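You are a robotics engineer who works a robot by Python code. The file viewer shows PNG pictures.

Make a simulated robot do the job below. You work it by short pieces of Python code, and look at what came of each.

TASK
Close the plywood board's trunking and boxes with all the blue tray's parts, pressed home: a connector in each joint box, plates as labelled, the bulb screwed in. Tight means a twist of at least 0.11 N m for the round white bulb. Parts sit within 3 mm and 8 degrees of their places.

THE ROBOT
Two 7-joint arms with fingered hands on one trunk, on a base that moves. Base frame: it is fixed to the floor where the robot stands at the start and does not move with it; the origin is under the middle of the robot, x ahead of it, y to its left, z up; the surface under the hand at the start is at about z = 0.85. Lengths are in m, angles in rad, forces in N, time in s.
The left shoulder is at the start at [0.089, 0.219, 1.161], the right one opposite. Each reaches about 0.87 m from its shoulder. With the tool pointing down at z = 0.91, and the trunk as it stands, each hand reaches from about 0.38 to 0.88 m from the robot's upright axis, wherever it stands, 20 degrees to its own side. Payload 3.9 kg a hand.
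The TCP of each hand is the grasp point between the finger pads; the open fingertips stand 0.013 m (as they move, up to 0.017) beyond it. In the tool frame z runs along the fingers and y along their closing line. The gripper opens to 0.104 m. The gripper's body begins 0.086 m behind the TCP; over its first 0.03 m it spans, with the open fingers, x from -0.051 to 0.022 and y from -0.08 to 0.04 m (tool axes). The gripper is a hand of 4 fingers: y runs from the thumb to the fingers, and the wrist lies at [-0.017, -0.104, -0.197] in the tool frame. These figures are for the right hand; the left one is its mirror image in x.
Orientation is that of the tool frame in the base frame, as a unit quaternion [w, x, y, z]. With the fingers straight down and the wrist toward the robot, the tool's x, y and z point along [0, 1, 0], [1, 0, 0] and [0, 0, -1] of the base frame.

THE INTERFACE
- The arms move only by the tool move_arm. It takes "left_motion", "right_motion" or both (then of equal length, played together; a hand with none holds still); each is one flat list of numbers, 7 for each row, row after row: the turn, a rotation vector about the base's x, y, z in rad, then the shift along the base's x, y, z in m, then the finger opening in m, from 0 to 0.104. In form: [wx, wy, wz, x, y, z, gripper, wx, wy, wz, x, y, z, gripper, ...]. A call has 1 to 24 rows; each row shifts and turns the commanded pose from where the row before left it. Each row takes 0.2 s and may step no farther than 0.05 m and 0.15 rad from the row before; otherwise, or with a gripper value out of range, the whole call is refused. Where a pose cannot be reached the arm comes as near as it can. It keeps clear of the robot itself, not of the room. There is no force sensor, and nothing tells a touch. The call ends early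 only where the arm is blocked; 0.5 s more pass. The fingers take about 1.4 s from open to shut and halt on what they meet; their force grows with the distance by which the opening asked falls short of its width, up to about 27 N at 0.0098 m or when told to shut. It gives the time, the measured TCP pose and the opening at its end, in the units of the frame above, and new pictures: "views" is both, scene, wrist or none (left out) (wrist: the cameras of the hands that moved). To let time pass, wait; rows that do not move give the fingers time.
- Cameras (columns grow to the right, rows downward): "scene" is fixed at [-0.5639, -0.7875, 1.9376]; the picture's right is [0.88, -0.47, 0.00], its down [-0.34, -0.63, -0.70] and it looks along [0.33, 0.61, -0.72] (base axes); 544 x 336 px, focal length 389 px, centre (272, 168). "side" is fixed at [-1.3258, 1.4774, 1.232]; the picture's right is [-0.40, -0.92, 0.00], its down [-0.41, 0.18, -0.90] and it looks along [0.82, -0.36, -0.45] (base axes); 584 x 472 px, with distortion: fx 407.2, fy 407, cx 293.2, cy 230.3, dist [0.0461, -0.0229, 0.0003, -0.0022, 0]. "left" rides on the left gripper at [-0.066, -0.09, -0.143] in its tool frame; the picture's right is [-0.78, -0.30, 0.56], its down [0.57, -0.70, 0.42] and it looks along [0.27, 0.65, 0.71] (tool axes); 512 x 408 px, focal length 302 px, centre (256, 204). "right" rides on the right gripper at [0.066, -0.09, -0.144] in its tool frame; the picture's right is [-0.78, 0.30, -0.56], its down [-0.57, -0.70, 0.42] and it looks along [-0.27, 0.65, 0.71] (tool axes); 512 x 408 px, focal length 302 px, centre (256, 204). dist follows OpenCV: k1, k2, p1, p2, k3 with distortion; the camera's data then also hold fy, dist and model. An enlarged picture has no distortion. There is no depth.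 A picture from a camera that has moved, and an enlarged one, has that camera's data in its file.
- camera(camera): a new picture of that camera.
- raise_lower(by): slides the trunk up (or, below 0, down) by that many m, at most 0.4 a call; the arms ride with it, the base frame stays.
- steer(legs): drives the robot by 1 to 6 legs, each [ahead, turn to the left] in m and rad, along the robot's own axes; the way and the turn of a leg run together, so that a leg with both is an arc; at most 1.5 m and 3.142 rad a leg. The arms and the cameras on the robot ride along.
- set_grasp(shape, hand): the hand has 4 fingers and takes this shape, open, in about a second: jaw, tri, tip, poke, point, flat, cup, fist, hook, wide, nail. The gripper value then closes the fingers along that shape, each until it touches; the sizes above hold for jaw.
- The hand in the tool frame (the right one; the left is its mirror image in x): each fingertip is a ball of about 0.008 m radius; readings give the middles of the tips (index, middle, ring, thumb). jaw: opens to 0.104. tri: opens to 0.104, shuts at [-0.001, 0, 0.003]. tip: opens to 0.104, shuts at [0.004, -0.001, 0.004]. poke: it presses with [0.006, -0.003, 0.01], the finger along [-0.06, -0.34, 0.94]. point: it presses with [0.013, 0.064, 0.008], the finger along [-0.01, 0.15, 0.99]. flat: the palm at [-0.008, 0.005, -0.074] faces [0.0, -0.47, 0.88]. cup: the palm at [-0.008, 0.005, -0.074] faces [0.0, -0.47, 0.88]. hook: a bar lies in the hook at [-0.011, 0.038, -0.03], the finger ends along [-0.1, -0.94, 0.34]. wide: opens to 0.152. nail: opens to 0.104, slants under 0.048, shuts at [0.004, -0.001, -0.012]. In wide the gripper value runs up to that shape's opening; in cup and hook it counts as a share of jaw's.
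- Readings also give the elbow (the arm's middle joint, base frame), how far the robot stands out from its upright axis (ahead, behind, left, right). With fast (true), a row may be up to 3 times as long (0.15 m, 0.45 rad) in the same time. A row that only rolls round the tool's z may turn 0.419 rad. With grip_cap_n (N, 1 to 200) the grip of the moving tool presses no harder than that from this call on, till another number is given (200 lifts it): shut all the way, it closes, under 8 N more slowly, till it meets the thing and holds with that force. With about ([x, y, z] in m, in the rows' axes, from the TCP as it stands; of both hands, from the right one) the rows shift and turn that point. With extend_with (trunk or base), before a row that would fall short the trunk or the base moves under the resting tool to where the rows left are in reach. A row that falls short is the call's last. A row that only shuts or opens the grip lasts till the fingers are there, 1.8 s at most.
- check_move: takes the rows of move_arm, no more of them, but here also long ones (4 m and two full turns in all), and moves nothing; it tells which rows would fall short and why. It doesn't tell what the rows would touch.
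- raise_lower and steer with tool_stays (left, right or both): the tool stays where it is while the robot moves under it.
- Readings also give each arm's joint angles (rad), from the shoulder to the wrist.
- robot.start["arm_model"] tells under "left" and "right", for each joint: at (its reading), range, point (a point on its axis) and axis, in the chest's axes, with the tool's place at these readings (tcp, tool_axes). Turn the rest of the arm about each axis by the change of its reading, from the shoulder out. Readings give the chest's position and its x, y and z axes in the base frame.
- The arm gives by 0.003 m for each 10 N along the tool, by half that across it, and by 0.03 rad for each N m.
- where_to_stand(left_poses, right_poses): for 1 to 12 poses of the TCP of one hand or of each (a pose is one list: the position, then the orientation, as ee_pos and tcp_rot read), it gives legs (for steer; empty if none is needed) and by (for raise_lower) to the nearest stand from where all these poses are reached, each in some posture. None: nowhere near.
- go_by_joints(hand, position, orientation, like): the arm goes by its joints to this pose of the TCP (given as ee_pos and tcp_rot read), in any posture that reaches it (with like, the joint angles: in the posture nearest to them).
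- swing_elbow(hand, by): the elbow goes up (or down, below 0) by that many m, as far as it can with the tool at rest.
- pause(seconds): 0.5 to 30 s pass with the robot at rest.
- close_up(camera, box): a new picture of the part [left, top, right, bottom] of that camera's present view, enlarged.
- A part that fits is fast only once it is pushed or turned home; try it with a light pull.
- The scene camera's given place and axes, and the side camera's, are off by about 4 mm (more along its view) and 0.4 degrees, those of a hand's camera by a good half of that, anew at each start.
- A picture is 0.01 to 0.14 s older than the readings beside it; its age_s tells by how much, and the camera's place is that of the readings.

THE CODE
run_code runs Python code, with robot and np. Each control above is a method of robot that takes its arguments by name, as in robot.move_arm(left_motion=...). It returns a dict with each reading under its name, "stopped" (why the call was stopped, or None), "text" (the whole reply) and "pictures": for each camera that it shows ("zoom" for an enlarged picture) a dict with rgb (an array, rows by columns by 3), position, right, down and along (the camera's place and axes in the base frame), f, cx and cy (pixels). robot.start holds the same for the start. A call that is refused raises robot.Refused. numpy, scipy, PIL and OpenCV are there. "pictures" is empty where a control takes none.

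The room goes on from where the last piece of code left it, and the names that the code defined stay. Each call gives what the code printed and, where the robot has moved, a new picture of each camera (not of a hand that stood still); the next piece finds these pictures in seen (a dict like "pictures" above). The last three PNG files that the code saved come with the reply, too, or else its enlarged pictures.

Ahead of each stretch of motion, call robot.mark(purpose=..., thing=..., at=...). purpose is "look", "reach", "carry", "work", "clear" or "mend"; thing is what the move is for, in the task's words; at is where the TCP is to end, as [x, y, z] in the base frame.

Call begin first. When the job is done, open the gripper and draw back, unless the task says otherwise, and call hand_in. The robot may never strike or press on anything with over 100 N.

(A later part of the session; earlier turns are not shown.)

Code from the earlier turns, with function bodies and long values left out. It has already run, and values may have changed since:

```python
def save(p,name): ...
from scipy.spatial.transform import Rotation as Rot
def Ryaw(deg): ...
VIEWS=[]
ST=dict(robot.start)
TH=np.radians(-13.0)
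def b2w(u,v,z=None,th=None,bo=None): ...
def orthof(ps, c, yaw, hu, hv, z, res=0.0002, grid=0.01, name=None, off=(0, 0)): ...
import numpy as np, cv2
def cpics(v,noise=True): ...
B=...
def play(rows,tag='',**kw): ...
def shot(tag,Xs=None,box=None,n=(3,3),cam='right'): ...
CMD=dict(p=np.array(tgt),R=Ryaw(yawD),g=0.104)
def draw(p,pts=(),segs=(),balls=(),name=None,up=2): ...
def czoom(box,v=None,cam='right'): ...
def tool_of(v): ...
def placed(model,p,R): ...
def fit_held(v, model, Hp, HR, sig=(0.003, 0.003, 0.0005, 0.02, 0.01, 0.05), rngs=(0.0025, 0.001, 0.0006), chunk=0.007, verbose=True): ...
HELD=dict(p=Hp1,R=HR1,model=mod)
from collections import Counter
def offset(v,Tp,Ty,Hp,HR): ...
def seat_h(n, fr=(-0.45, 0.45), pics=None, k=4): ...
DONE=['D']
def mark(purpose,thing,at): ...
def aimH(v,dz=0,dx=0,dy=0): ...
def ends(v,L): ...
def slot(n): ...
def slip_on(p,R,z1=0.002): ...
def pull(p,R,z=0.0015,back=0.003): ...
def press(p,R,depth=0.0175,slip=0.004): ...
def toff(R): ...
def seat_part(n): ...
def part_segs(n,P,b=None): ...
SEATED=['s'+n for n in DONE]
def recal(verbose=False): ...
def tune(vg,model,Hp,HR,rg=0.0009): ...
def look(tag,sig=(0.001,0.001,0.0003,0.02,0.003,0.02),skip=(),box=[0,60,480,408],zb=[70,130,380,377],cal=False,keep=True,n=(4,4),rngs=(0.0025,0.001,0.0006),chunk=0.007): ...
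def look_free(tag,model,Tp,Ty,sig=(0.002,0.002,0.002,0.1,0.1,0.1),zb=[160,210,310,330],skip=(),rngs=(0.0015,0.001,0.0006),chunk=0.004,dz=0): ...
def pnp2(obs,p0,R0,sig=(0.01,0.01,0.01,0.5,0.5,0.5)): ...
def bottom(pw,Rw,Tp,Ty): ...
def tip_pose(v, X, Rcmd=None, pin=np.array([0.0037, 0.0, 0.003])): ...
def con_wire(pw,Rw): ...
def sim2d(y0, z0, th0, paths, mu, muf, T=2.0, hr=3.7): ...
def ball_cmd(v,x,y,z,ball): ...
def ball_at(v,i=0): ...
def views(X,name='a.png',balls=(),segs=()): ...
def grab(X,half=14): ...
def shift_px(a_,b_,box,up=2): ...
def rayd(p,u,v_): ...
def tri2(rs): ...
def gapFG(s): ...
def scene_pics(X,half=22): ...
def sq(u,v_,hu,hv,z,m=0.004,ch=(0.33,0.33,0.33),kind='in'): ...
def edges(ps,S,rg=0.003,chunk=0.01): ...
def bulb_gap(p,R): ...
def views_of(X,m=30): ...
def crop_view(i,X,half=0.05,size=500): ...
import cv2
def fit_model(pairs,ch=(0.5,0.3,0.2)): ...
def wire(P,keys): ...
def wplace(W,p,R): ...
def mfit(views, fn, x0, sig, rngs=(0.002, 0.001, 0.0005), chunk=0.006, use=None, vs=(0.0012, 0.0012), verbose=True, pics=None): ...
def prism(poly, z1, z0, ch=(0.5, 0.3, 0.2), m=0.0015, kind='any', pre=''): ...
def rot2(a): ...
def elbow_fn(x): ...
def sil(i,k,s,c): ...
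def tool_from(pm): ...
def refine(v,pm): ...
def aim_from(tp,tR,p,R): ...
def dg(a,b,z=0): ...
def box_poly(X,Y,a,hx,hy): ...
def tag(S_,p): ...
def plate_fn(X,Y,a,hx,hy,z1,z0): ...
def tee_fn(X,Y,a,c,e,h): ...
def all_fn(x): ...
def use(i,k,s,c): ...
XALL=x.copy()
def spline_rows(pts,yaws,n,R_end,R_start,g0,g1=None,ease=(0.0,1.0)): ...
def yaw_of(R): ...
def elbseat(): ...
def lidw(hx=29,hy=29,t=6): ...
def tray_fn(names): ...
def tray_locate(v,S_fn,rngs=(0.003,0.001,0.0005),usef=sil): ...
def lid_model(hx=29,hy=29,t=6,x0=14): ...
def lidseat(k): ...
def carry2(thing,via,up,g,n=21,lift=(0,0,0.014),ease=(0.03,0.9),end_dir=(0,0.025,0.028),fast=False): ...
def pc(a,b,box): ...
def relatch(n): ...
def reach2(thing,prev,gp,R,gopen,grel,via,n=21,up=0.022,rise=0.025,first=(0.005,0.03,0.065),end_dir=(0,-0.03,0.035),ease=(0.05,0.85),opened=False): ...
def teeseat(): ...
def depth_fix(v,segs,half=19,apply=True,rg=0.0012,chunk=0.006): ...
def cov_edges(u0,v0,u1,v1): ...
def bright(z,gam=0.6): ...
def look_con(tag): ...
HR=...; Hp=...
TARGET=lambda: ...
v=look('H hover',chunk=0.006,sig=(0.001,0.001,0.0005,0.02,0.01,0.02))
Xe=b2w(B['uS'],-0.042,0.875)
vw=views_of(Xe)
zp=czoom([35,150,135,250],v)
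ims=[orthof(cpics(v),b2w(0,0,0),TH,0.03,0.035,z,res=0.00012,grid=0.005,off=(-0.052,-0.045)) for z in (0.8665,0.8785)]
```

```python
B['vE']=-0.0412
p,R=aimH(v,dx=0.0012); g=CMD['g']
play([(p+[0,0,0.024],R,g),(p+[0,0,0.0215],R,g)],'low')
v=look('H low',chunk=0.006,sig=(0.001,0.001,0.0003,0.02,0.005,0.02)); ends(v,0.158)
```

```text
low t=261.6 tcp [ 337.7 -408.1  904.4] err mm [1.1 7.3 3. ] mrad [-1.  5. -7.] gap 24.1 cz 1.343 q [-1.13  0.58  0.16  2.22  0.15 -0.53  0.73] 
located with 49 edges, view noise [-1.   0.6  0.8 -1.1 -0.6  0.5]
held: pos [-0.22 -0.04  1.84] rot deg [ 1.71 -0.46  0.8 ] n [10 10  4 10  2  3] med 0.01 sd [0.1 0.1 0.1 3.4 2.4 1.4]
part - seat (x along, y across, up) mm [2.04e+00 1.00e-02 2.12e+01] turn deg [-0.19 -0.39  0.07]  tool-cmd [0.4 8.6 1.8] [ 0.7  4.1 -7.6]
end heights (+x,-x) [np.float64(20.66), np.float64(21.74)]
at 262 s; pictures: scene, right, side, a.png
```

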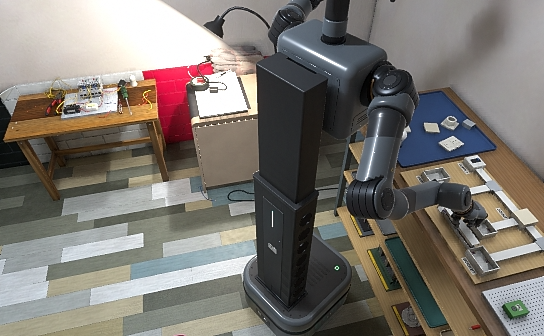

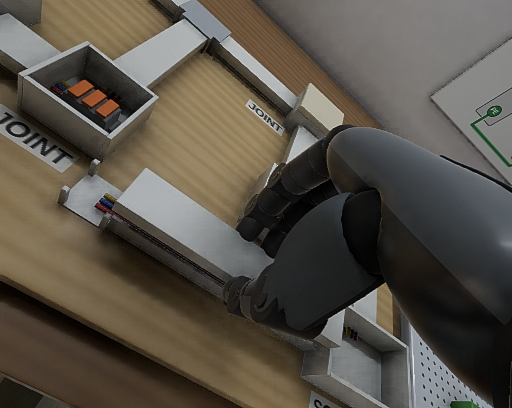

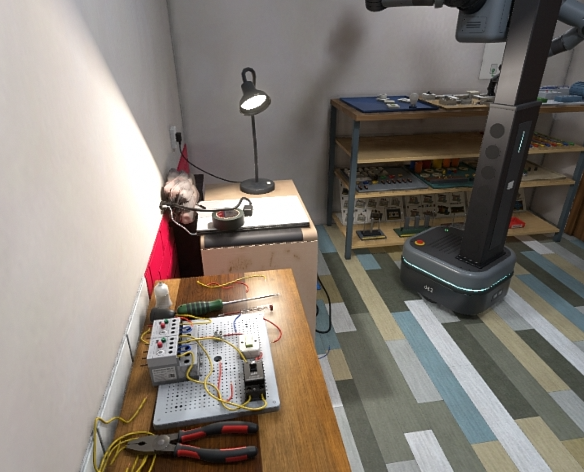

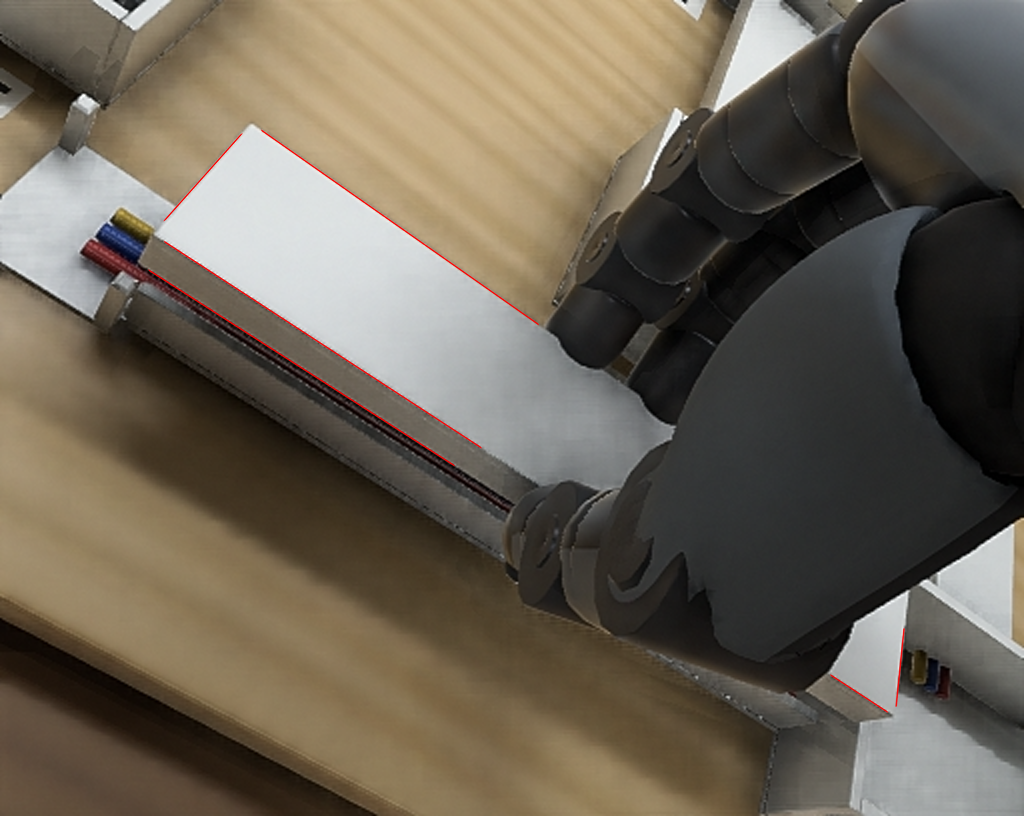

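```python
p,R=aimH(v,dx=0.0006); g=CMD['g']
play([(p+[0,0,0.018]+Ryaw(-13.3)[:,0]*0.0007,R,g),(p+[0,0,0.0145],R,g),(p+[0,0,0.012],R,g)],'low2')
v=look('H low2',chunk=0.006,sig=(0.001,0.001,0.0003,0.02,0.005,0.02)); ends(v,0.158)
```

```text
low2 t=262.5 tcp [ 336.7 -410.2  894.3] err mm [0.4 6.6 2.1] mrad [-2. -2. -7.] gap 24.1 cz 1.343 q [-1.11  0.58  0.15  2.19  0.15 -0.5   0.72] 
located with 50 edges, view noise [-0.3 -0.1  0.1 -0.7 -0.3 -0.2]
held: pos [-0.1  -0.23  1.48] rot deg [ 1.84 -0.87  0.98] n [ 9 10  4  7  2  3] med 0.01 sd [0.1 0.1 0.1 3.5 2.5 1.4]
part - seat (x along, y across, up) mm [-0.39 -0.24 12.03] turn deg [-0.19 -0.4  -0.13]  tool-cmd [0.1 7.5 1.5] [-0.4 -1.4 -6.7]
end heights (+x,-x) [np.float64(11.48), np.float64(12.58)]
at 262 s; pictures: scene, right, side, a.png
```

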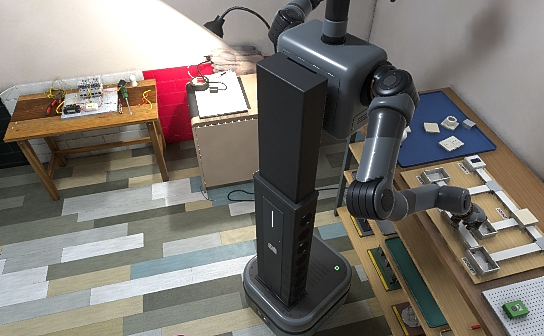

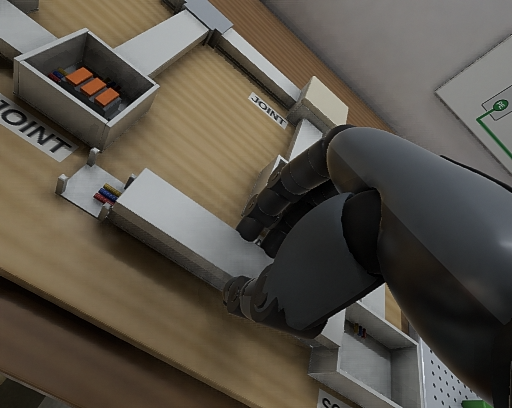

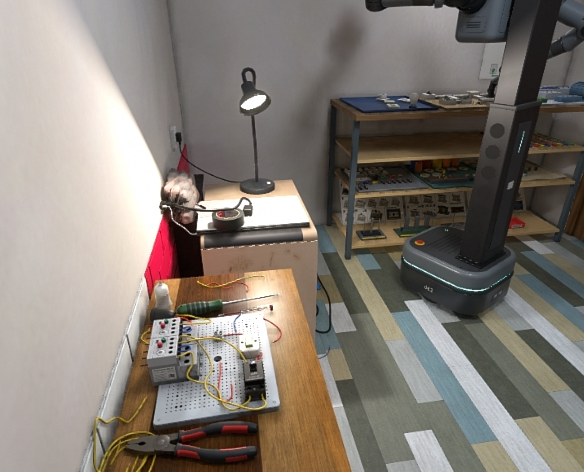

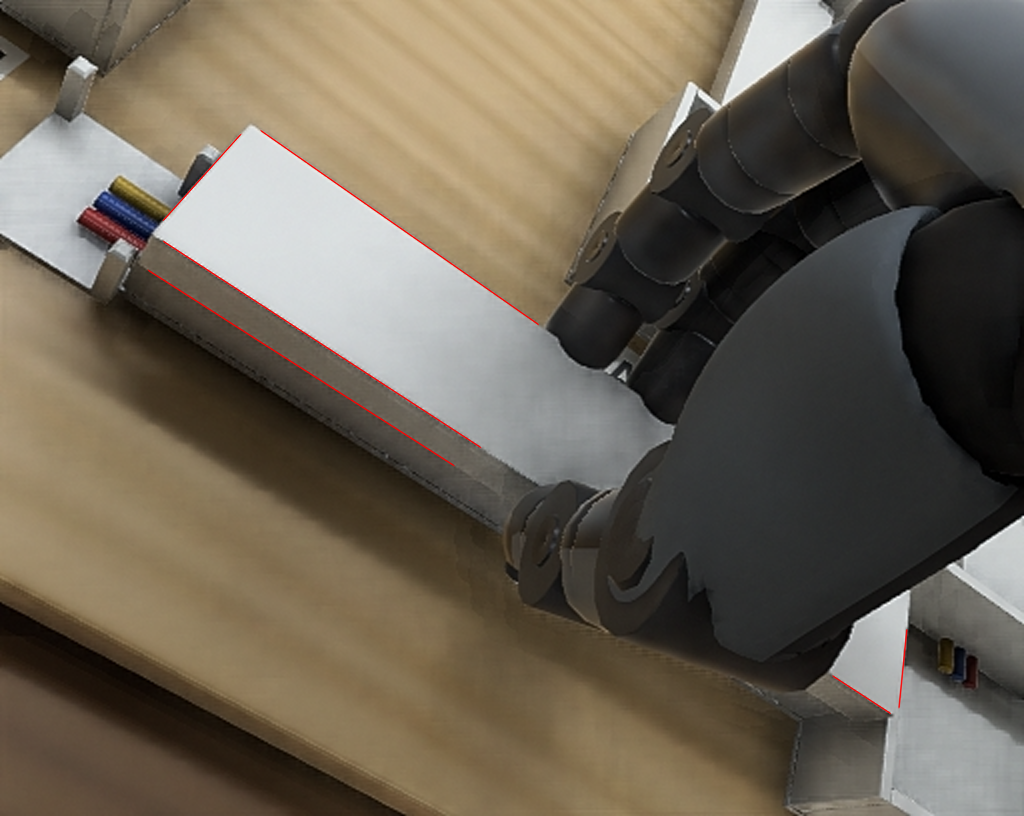

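```python
tp,tR=tool_of(v)
zp=czoom([300,300,370,360],v); im1=draw(zp,segs=placed(HELD['model'],tp+tR@HELD['p'],tR@HELD['R']),up=1)
zp=czoom([85,165,165,235],v); im2=draw(zp,segs=placed(HELD['model'],tp+tR@HELD['p'],tR@HELD['R']),up=1)
save(np.concatenate([im1,im2],1),'a.png')
print(pc(VIEWS[-2],VIEWS[-1],[120,165,160,215]) if False else '')
sp=scene_pics(b2w(-0.052,-0.2146,0.888),20)[0]; save(sp['rgb'],'b.png')
print(ST['right_fingertips'])
```

```text
[[0.0078, 0.0189, 0.0042], [-0.0111, 0.0184, 0.0032], [-0.0286, -0.0052, -0.0646], [0.0005, -0.0193, 0.0029]]
at 262 s; pictures: a.png, b.png
```

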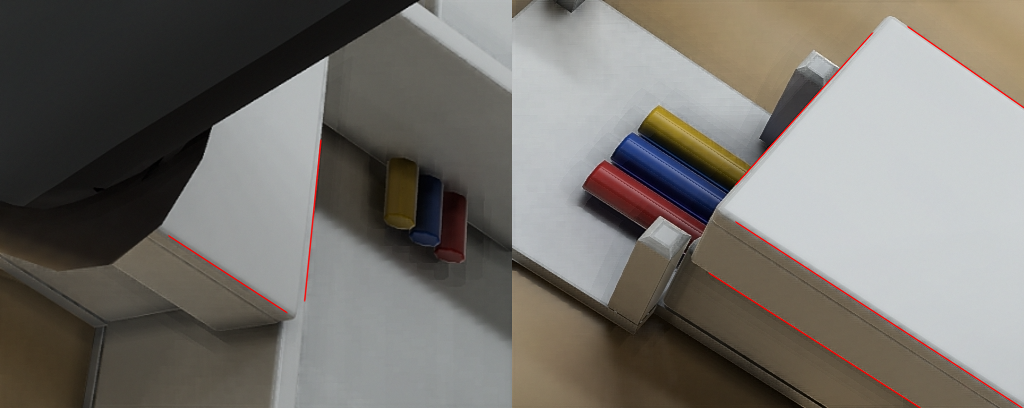

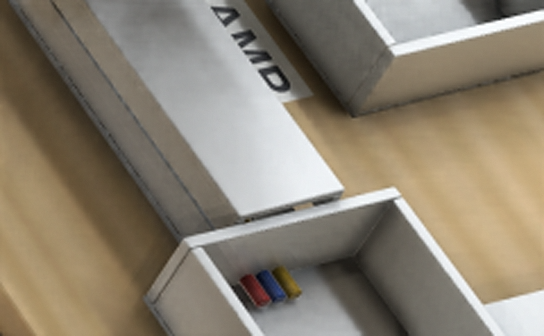

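```python
HELD['model']=HELD['model'][:5]
HELD['p']=np.array([-0.22,-0.04,1.84])*1e-3; HELD['R']=Rot.from_rotvec(np.radians([1.71,-0.46,0.8])).as_matrix()
Tp,Ty=TARGET()[:2]; offset(v,Tp,Ty,HELD['p'],HELD['R'])
p,R=aimH(v,dx=0.0003); slip_on(p,R)
v=look('H in',chunk=0.006,sig=(0.001,0.001,0.0004,0.02,0.005,0.02)); ends(v,0.158)
```

```text
part - seat (x along, y across, up) mm [-0.51 -0.03 11.68] turn deg [-0.32  0.01  0.06]  tool-cmd [0.1 7.5 1.5] [-0.4 -1.4 -6.7]
in t=263.5 tcp [ 336.5 -409.4  884.4] err mm [0.  6.6 1.9] mrad [ 2. -1. -8.] gap 24.0 cz 1.343 q [-1.09  0.57  0.14  2.17  0.15 -0.5   0.72] 
located with 57 edges, view noise [-0.2  0.8  0.  -0.6 -0.6 -1.8]
held: pos [-0.17 -0.09  1.62] rot deg [ 2.   -0.27  0.89] n [10 10  4 10  2] med 0.01 sd [0.1 0.2 0.3 3.6 4.1 2.3]
part - seat (x along, y across, up) mm [ 0.51 -0.44  2.17] turn deg [ 0.47  0.33 -0.02]  tool-cmd [-0.2  7.7  1.4] [ 2.8  0.9 -5.6]
end heights (+x,-x) [np.float64(2.63), np.float64(1.7)]
at 264 s; pictures: scene, right, side, a.png
```

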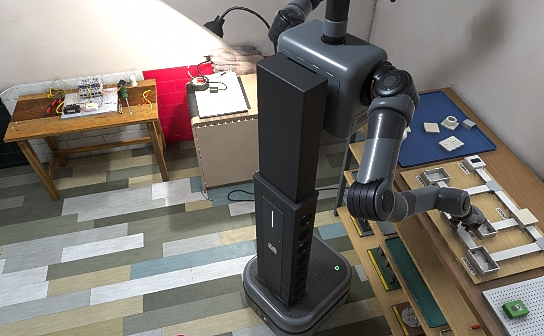

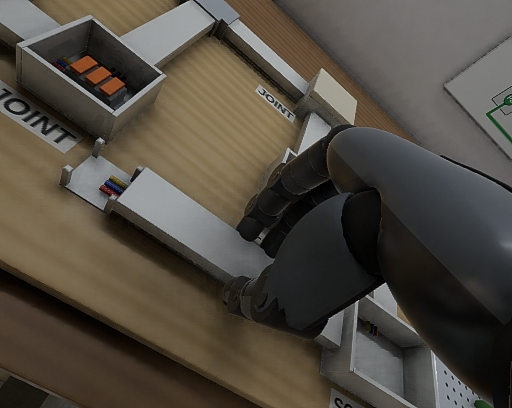

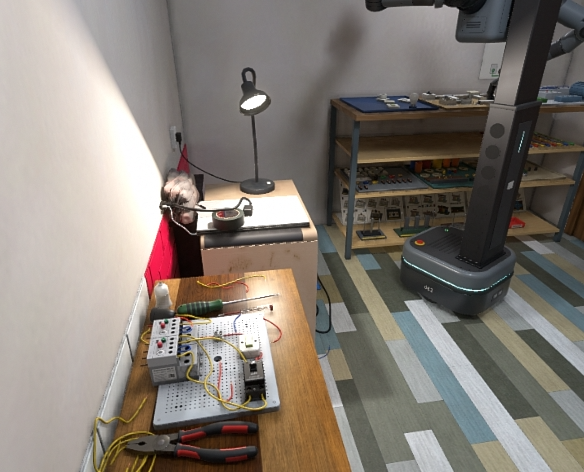

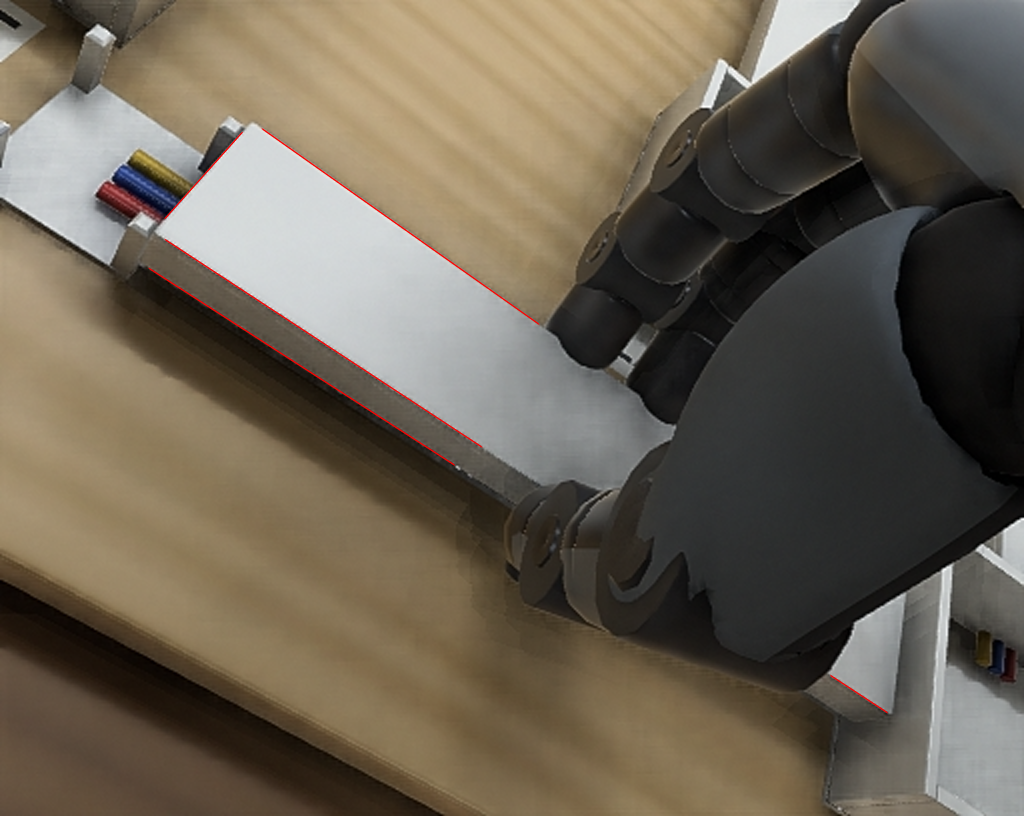

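```python
p,R=aimH(v,dx=0.0002,dy=-0.0002); mark('work','158 mm cover',p); press(p,R,depth=0.018)
v=look('H press',chunk=0.006,sig=(0.001,0.001,0.002,0.02,0.01,0.02)); ends(v,0.158)
print(ST['right_fingertips']); seat_h('H')
```

```text
press t=264.8 tcp [ 337.3 -409.7  877.6] err mm [ 0.7  6.6 15.3] mrad [ 1. -9. -5.] gap 25.4 cz 1.343 q [-1.06  0.55  0.12  2.13  0.12 -0.48  0.71] 
located with 46 edges, view noise [-0.6  0.   0.  -0.5 -0.3 -0.9]
held: pos [-0.83 -0.38 -3.39] rot deg [ 3.45 -0.25  0.81] n [10 10  4 10  2] med 0.01 sd [0.1 0.2 0.4 3.8 6.4 3.7]
part - seat (x along, y across, up) mm [ 0.15 -0.02  0.04] turn deg [0.8  0.06 0.21]  tool-cmd [ 0.6  8.2 14.5] [  1.2 -10.3  -3.4]
end heights (+x,-x) [np.float64(0.13), np.float64(-0.05)]
[[0.008, 0.0182, 0.0026], [-0.011, 0.018, 0.0025], [-0.0286, -0.0052, -0.0646], [-0.0005, -0.0199, 0.0024]]
seat H [[0.38, 0.93], [0.31, 0.85], [nan, nan], [nan, nan]]
at 265 s; pictures: scene, right, left, side, a.png
```

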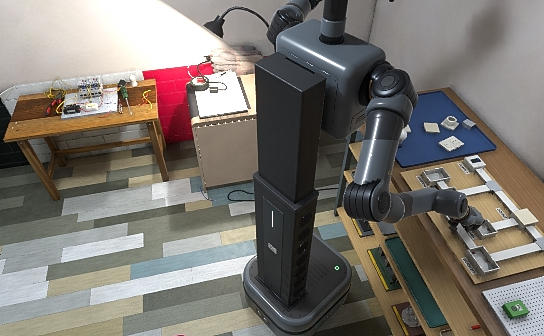

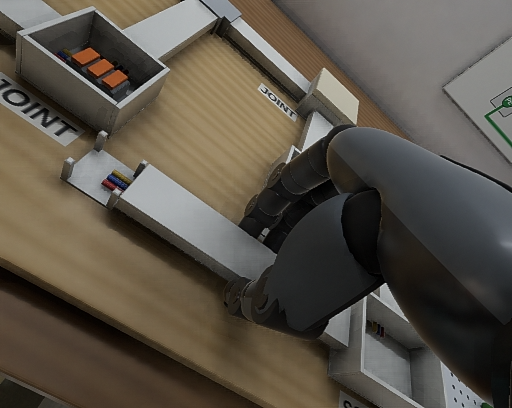

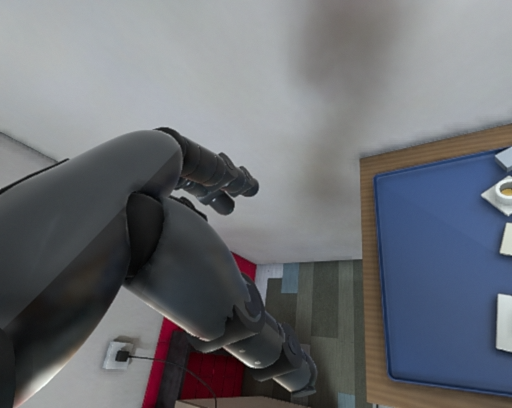

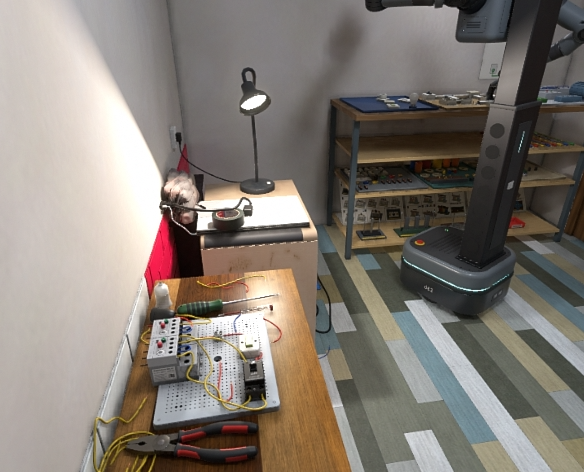

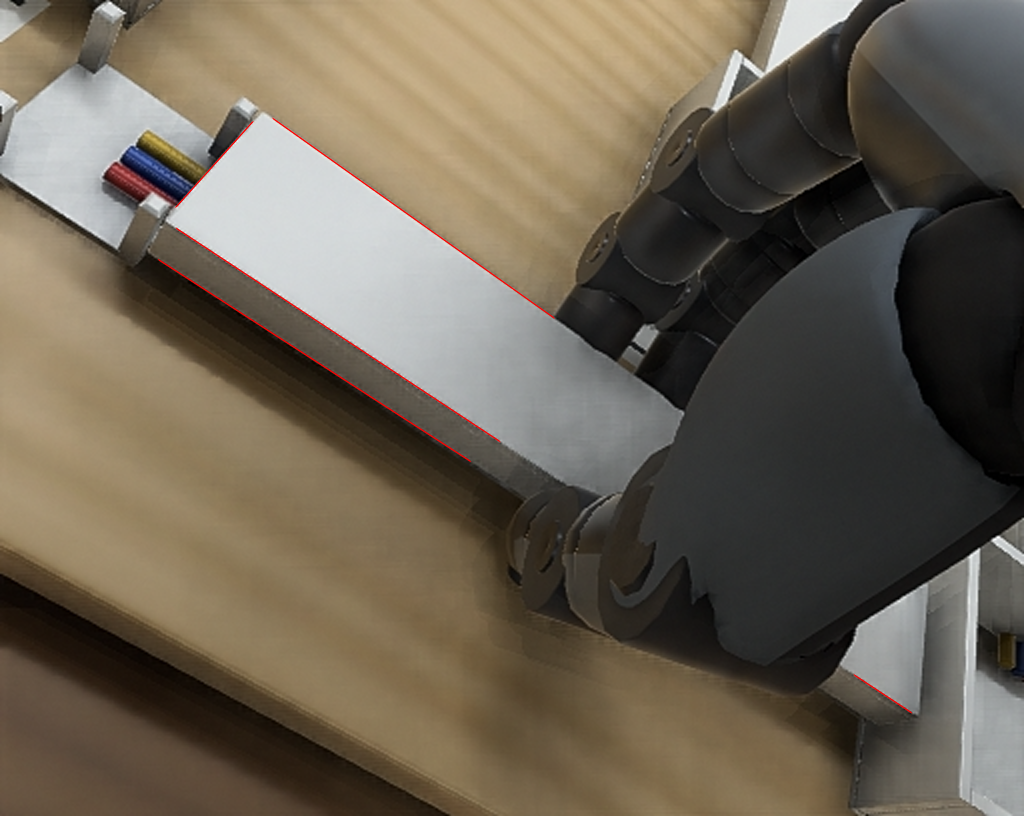

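```python
pull(p,R,0.001)
v=look('H pull',chunk=0.006,sig=(0.001,0.001,0.002,0.02,0.01,0.02)); ends(v,0.158)
print(ST['right_fingertips']); seat_h('H')
```

```text
pull t=265.7 tcp [ 336.1 -410.6  880.3] err mm [-0.5  5.7 -1. ] mrad [ 9.  0. -7.] gap 22.8 cz 1.342 q [-1.08  0.56  0.13  2.15  0.14 -0.49  0.71] 
located with 49 edges, view noise [ 0.2  0.5 -1.5  0.4 -0.9 -0.3]
held: pos [-0.37 -0.09 -0.52] rot deg [ 2.88 -0.41  0.67] n [10  9  4 10  2] med 0.01 sd [0.1 0.2 0.4 3.9 6.5 3.6]
part - seat (x along, y across, up) mm [0.14 0.01 0.06] turn deg [0.97 0.16 0.23]  tool-cmd [ 0.1  7.8 -1.7] [ 8.4  1.3 -5.4]
end heights (+x,-x) [np.float64(0.27), np.float64(-0.16)]
[[0.0074, 0.0188, 0.0026], [-0.0112, 0.0187, 0.0033], [-0.0286, -0.0052, -0.0646], [-0.0005, -0.0199, 0.0024]]
seat H [[0.39, 0.96], [0.32, 1.09], [nan, nan], [nan, nan]]
at 266 s; pictures: scene, right, left, side, a.png
```

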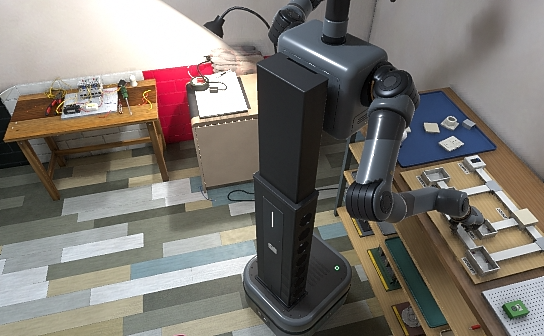

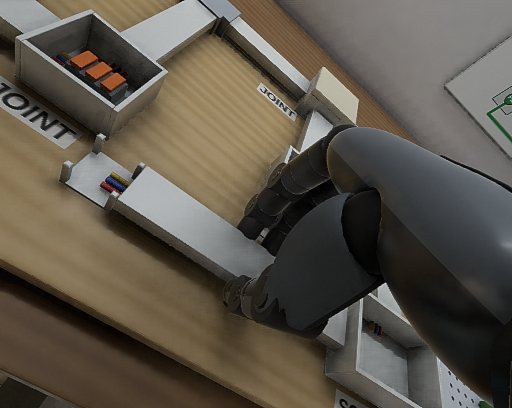

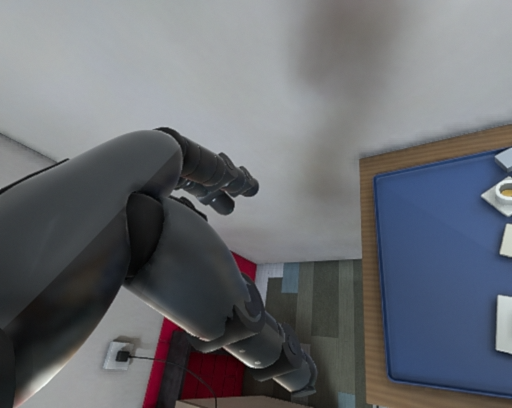

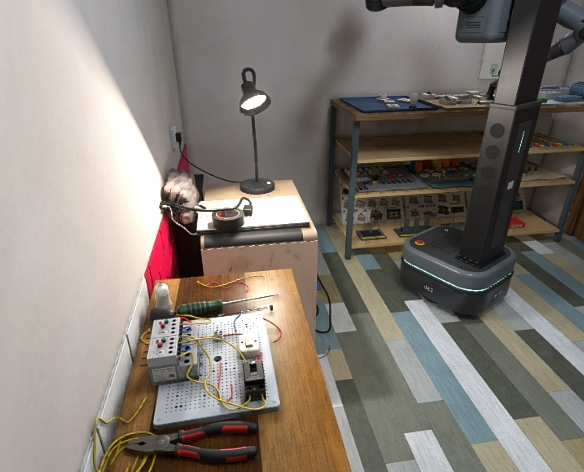

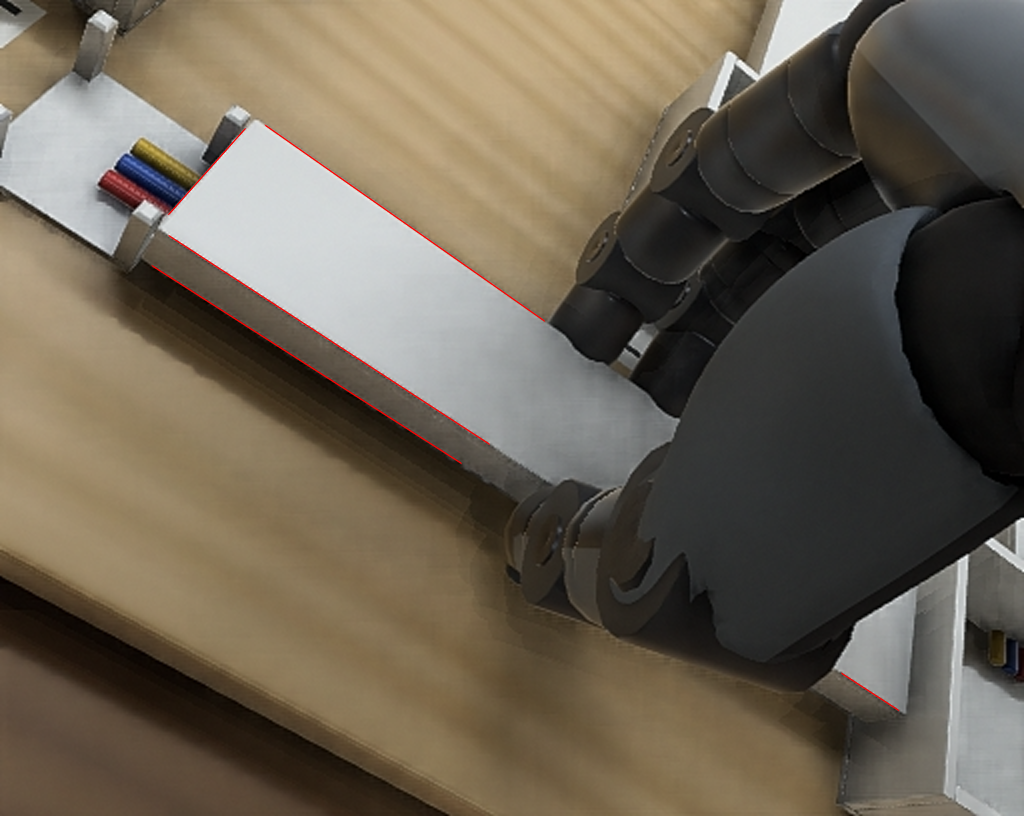

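```python
DONE.append('H'); seat_part('H'); SEATED.append('sH')
Xc=np.array([0.805,-0.025,0.865])
vw=views_of(Xc); print([(round(o[0],2),o[1],o[3],o[4]) for o in vw[:25]])
ims=[crop_view(o[1],Xc,0.045,400)['rgb'] for o in vw[:8]]
save(np.concatenate([np.concatenate(ims[:4],1),np.concatenate(ims[4:8],1)],0),'a.png')
sp=scene_pics(np.array([0.72,-0.01,0.865]),40)[0]; save(cv2.resize(sp['rgb'],None,fx=2,fy=2,interpolation=cv2.INTER_CUBIC),'b.png')
```

```text
[(np.float64(6.87), 40, 'con2 pre', 'right'), (np.float64(5.1), 100, 'con1 grip', 'right'), (np.float64(4.48), 34, 'C grip', 'right'), (np.float64(4.46), 96, 'con1 pre', 'right'), (np.float64(4.14), 33, 'C pre', 'right'), (np.float64(3.73), 97, 'con1 down', 'right'), (np.float64(3.59), 98, 'con1 drag', 'right'), (np.float64(3.5), 99, 'con1 drag2', 'right'), (np.float64(2.94), 4, 'up', 'left'), (np.float64(2.91), 66, 'G grip', 'right'), (np.float64(2.83), 81, 'lid1 grip', 'right'), (np.float64(2.82), 6, 'h48', 'right'), (np.float64(2.79), 65, 'G pre', 'right'), (np.float64(2.76), 111, 'E grip', 'right'), (np.float64(2.69), 80, 'lid1 pre', 'right'), (np.float64(2.64), 110, 'E pre', 'right'), (np.float64(2.2), 31, 'A press', 'right'), (np.float64(2.19), 32, 'A pull2', 'right'), (np.float64(2.19), 10, 'D grip', 'right'), (np.float64(2.19), 30, 'A pull', 'right'), (np.float64(2.18), 29, 'A in', 'right'), (np.float64(2.16), 28, 'A low', 'right'), (np.float64(2.13), 42, 'con2 grip2', 'right'), (np.float64(2.11), 27, 'A hover', 'right'), (np.float64(2.08), 9, 'D pre', 'right')]
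at 266 s; pictures: a.png, b.png
```

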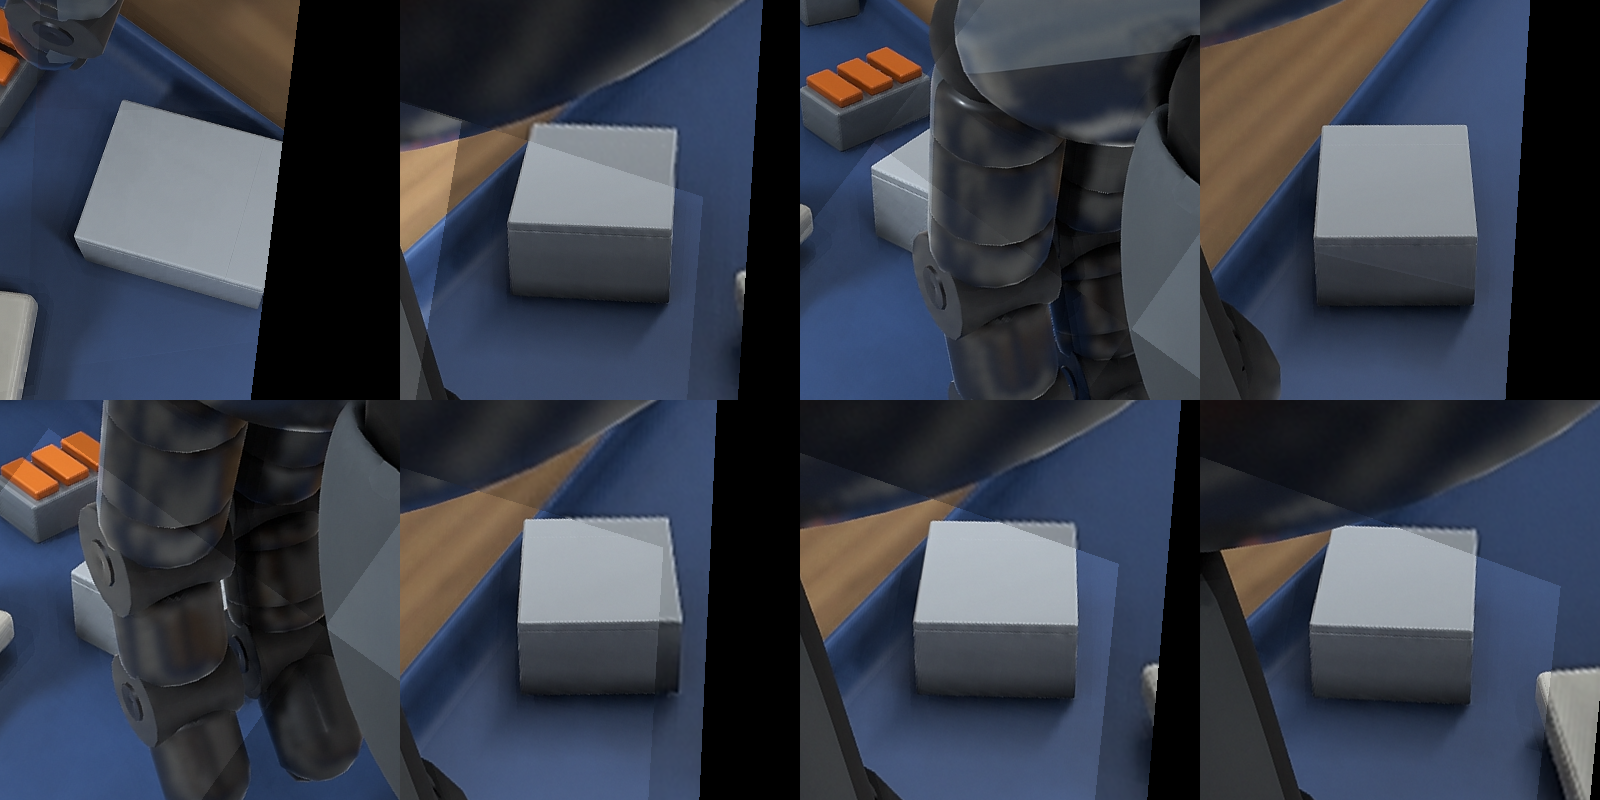

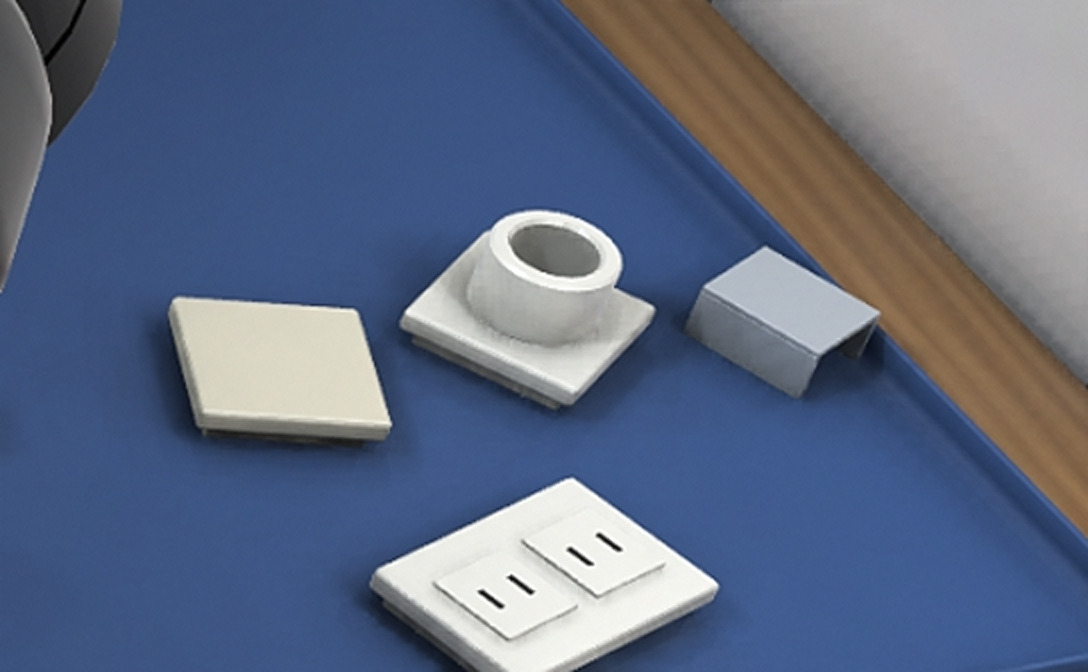

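```python
SP=scene_pics(np.array([0.76,-0.01,0.865]),26)
c0=np.array([0.77,-0.01,0])
ims=[orthof(cpics(VIEWS[40]),c0,0,0.08,0.07,B['zf']+0.011,res=0.0003),orthof(cpics(VIEWS[96]),c0,0,0.08,0.07,B['zf']+0.011,res=0.0003),orthof(SP,c0,0,0.08,0.07,B['zf']+0.011,res=0.0003)]
ims2=[orthof(cpics(VIEWS[40]),c0,0,0.08,0.07,B['zf']+0.0188,res=0.0003),orthof(cpics(VIEWS[96]),c0,0,0.08,0.07,B['zf']+0.0188,res=0.0003),orthof(SP,c0,0,0.08,0.07,B['zf']+0.0188,res=0.0003)]
save(np.concatenate([np.concatenate(ims,1),np.concatenate(ims2,1)],0),'a.png')
print([ (i,'d' in VIEWS[i]) for i in (40,100,96,97,98,99,33,34,81,80,111,110,66,65)])
```

```text
[(40, False), (100, False), (96, False), (97, False), (98, False), (99, False), (33, True), (34, False), (81, False), (80, False), (111, False), (110, True), (66, False), (65, True)]
at 266 s; pictures: a.png
```

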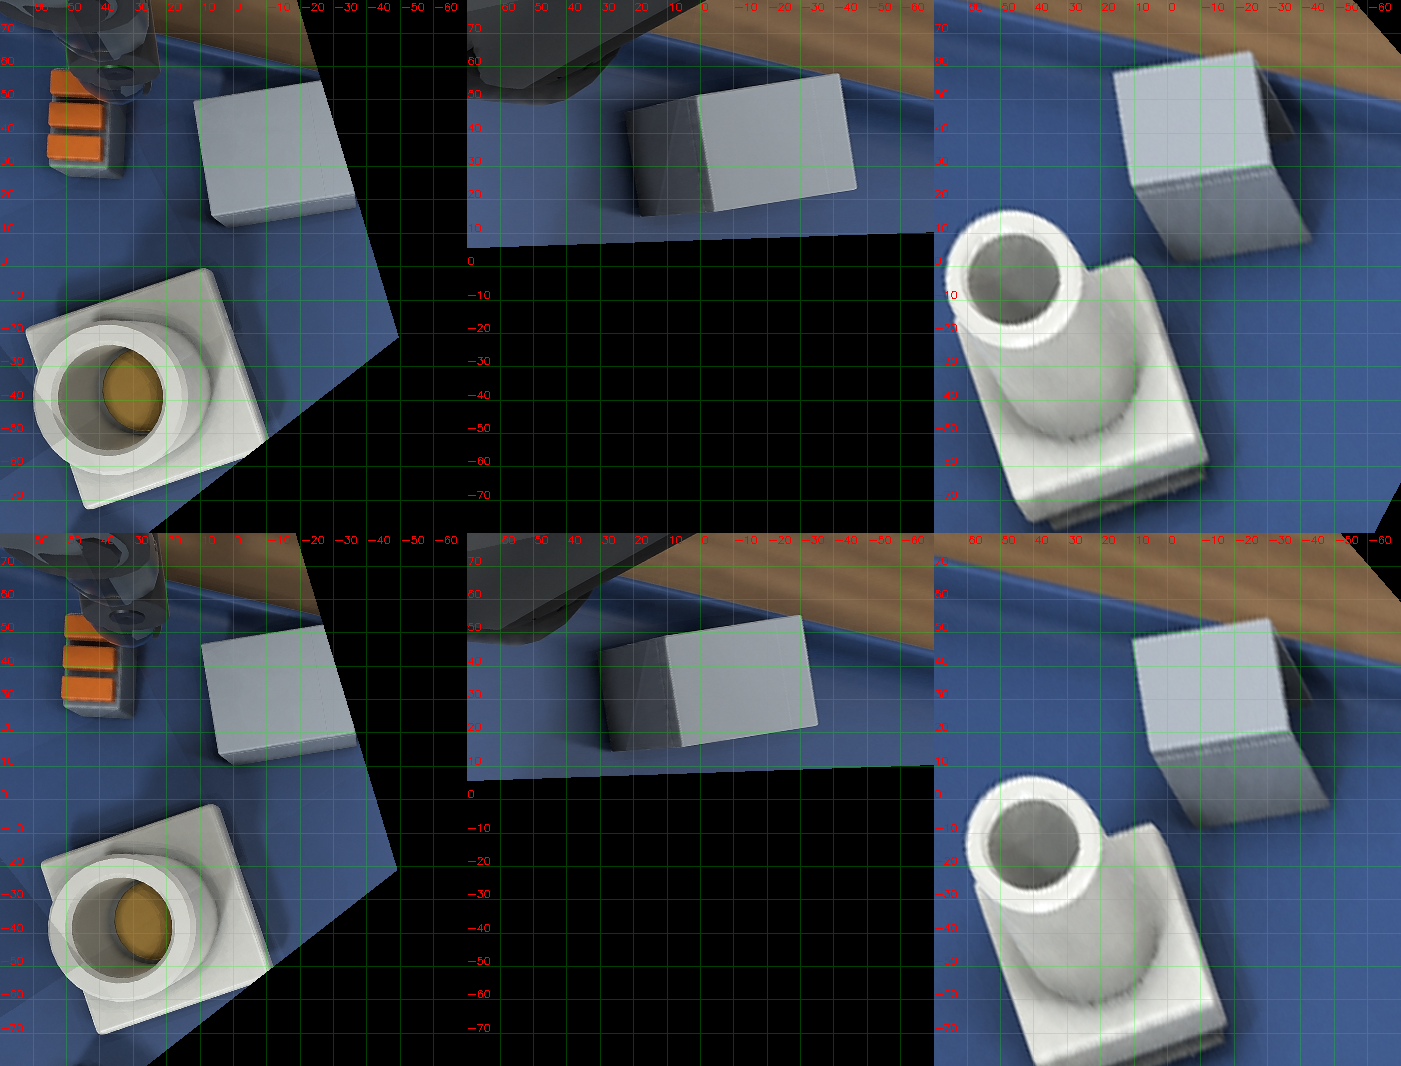

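```python
def cap_fn(x):
    S_=prism(box_poly(x[0],x[1],x[2],x[3],x[4]),B['zf']+x[5],B['zf'],m=0.002)
    return S_
x0=[0.804,-0.0225,np.radians(8.7),0.01694,0.02094,0.0188]
for k,s in cap_fn(x0).items(): print(k,np.round(s[0]*1e3),np.round(s[1]*1e3))
```

```text
t0 [784.  -6. 873.] [790. -44. 873.]
b0 [784.  -6. 854.] [790. -44. 854.]
v0 [784.  -4. 871.] [784.  -4. 856.]
t1 [792. -45. 873.] [822. -41. 873.]
b1 [792. -45. 854.] [822. -41. 854.]
v1 [790. -46. 871.] [790. -46. 856.]
t2 [824. -39. 873.] [818.  -1. 873.]
b2 [824. -39. 854.] [818.  -1. 854.]
v2 [824. -41. 871.] [824. -41. 856.]
t3 [816.   0. 873.] [786.  -4. 873.]
b3 [816.   0. 854.] [786.  -4. 854.]
v3 [818.   1. 871.] [818.   1. 856.]
at 266 s; pictures: none, as the robot has not moved
```

```python
def usecap(i,k,s,c):
    if k=='b1': return False
    return sil(i,k,s,c)
vs_=[VIEWS[40],VIEWS[96],VIEWS[100],VIEWS[99],SP]
XC,pm,O=mfit(vs_,cap_fn,x0,[0.003,0.003,0.05,0.0003,0.0003,0.0004],use=usecap,rngs=(0.003,0.0015,0.0006))
print(Counter((o[0],o[1]) for o in O)); print(np.degrees(XC[2]))
cc=np.r_[XC[:2],0]
ims=[orthof(pm[i],cc,XC[2],0.045,0.045,B['zf']+0.011,res=0.00018,grid=0.005) for i in (1,2,4)]
save(np.concatenate(ims,1),'a.png')
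```

```text
fit [804.8  -22.73 154.88  16.89  20.91  18.75] sd [0.61 0.74 2.2  0.06 0.16 0.21] n 80 med 0.1
 view shifts [[1.0, 0.5, 1.1], [-0.9, -0.2, 0.1], [-0.3, 0.1, -0.3], [0.0, -0.3, -0.3], [0.0, -0.0, 0.0]]
Counter({(1, 't0'): 6, (1, 't2'): 6, (2, 't2'): 6, (3, 't2'): 6, (0, 't2'): 5, (0, 't3'): 5, (3, 'b3'): 5, (1, 't1'): 4, (1, 'b3'): 4, (2, 'b3'): 4, (4, 't2'): 4, (4, 't3'): 4, (3, 't1'): 3, (4, 'b0'): 3, (0, 'v0'): 2, (1, 'v0'): 2, (2, 'v3'): 2, (3, 'v1'): 2, (3, 'v3'): 2, (4, 'v0'): 2, (4, 'v2'): 2, (1, 'v3'): 1})
8.873792977916297
at 266 s; pictures: a.png
```

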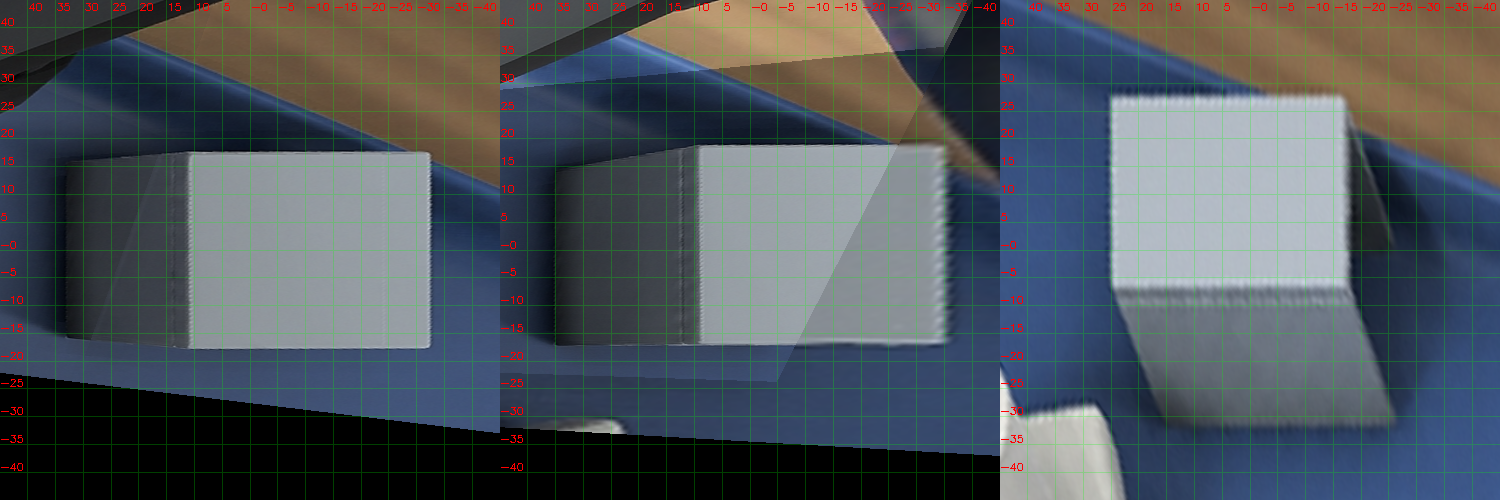

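```python
yaw=np.degrees(XC[2]); R0=Ryaw(yaw); CC=np.r_[XC[:2],0]
gpH=CC+R0[:,0]*(-0.0018)+R0[:,1]*(-0.0004)+[0,0,B['zf']+0.0248]
WOFF=np.array([-0.001,0.0075,0.001])
reach2('end cap','158 mm cover',gpH,R0,0.040,0.036,[(0.405,-0.355,0.948),(0.60,-0.20,0.968),(0.735,-0.085,0.952)],n=20,up=0.017,rise=0.022,first=(0.012,0.01,0.024),end_dir=(-0.018,-0.016,0.026),ease=(0.1,0.9))
v=shot('cap pre',box=[0,60,420,408],n=(4,4))
def capS(x): return cap_fn(XC)
tp,tR=tray_locate(v,capS,usef=usecap)
zp=czoom([130,180,350,355],v); draw(zp,segs=[s for k,s in cap_fn(XC).items() if k[0]=='t'],name='a.png')
```

```text
step 0.0316 turn 0.023
open t=267.1 tcp [ 338.3 -410.   883.4] err mm [1.7 6.3 2.1] mrad [ 6.  0. -8.] gap 37.8 cz 1.343 q [-1.09  0.56  0.14  2.16  0.14 -0.49  0.71] 
pre t=272.0 tcp [805.3 -23.5 898.5] err mm [-0.4  8.6  3.5] mrad [ 1.  7. -6.] gap 40.2 cz 1.342 q [ 0.94  0.26 -0.64  0.48  0.46 -0.69  0.56] 
[[0.0094, 0.0268, 0.0042], [-0.0108, 0.0273, 0.0046], [-0.0296, -0.0064, -0.0548], [-0.0001, -0.0278, 0.0021]]
fit [0.] sd [1000.] n 12 med 0.11
 view shifts [[-0.4, 0.3, 0.0]]
Counter({'b0': 5, 't2': 4, 'v3': 2, 't1': 1}) tool-cmd [ 0.4 10.3  2.2] [ 0.4  3.2 -5.3]
at 272 s; pictures: scene, right, side, a.png
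```

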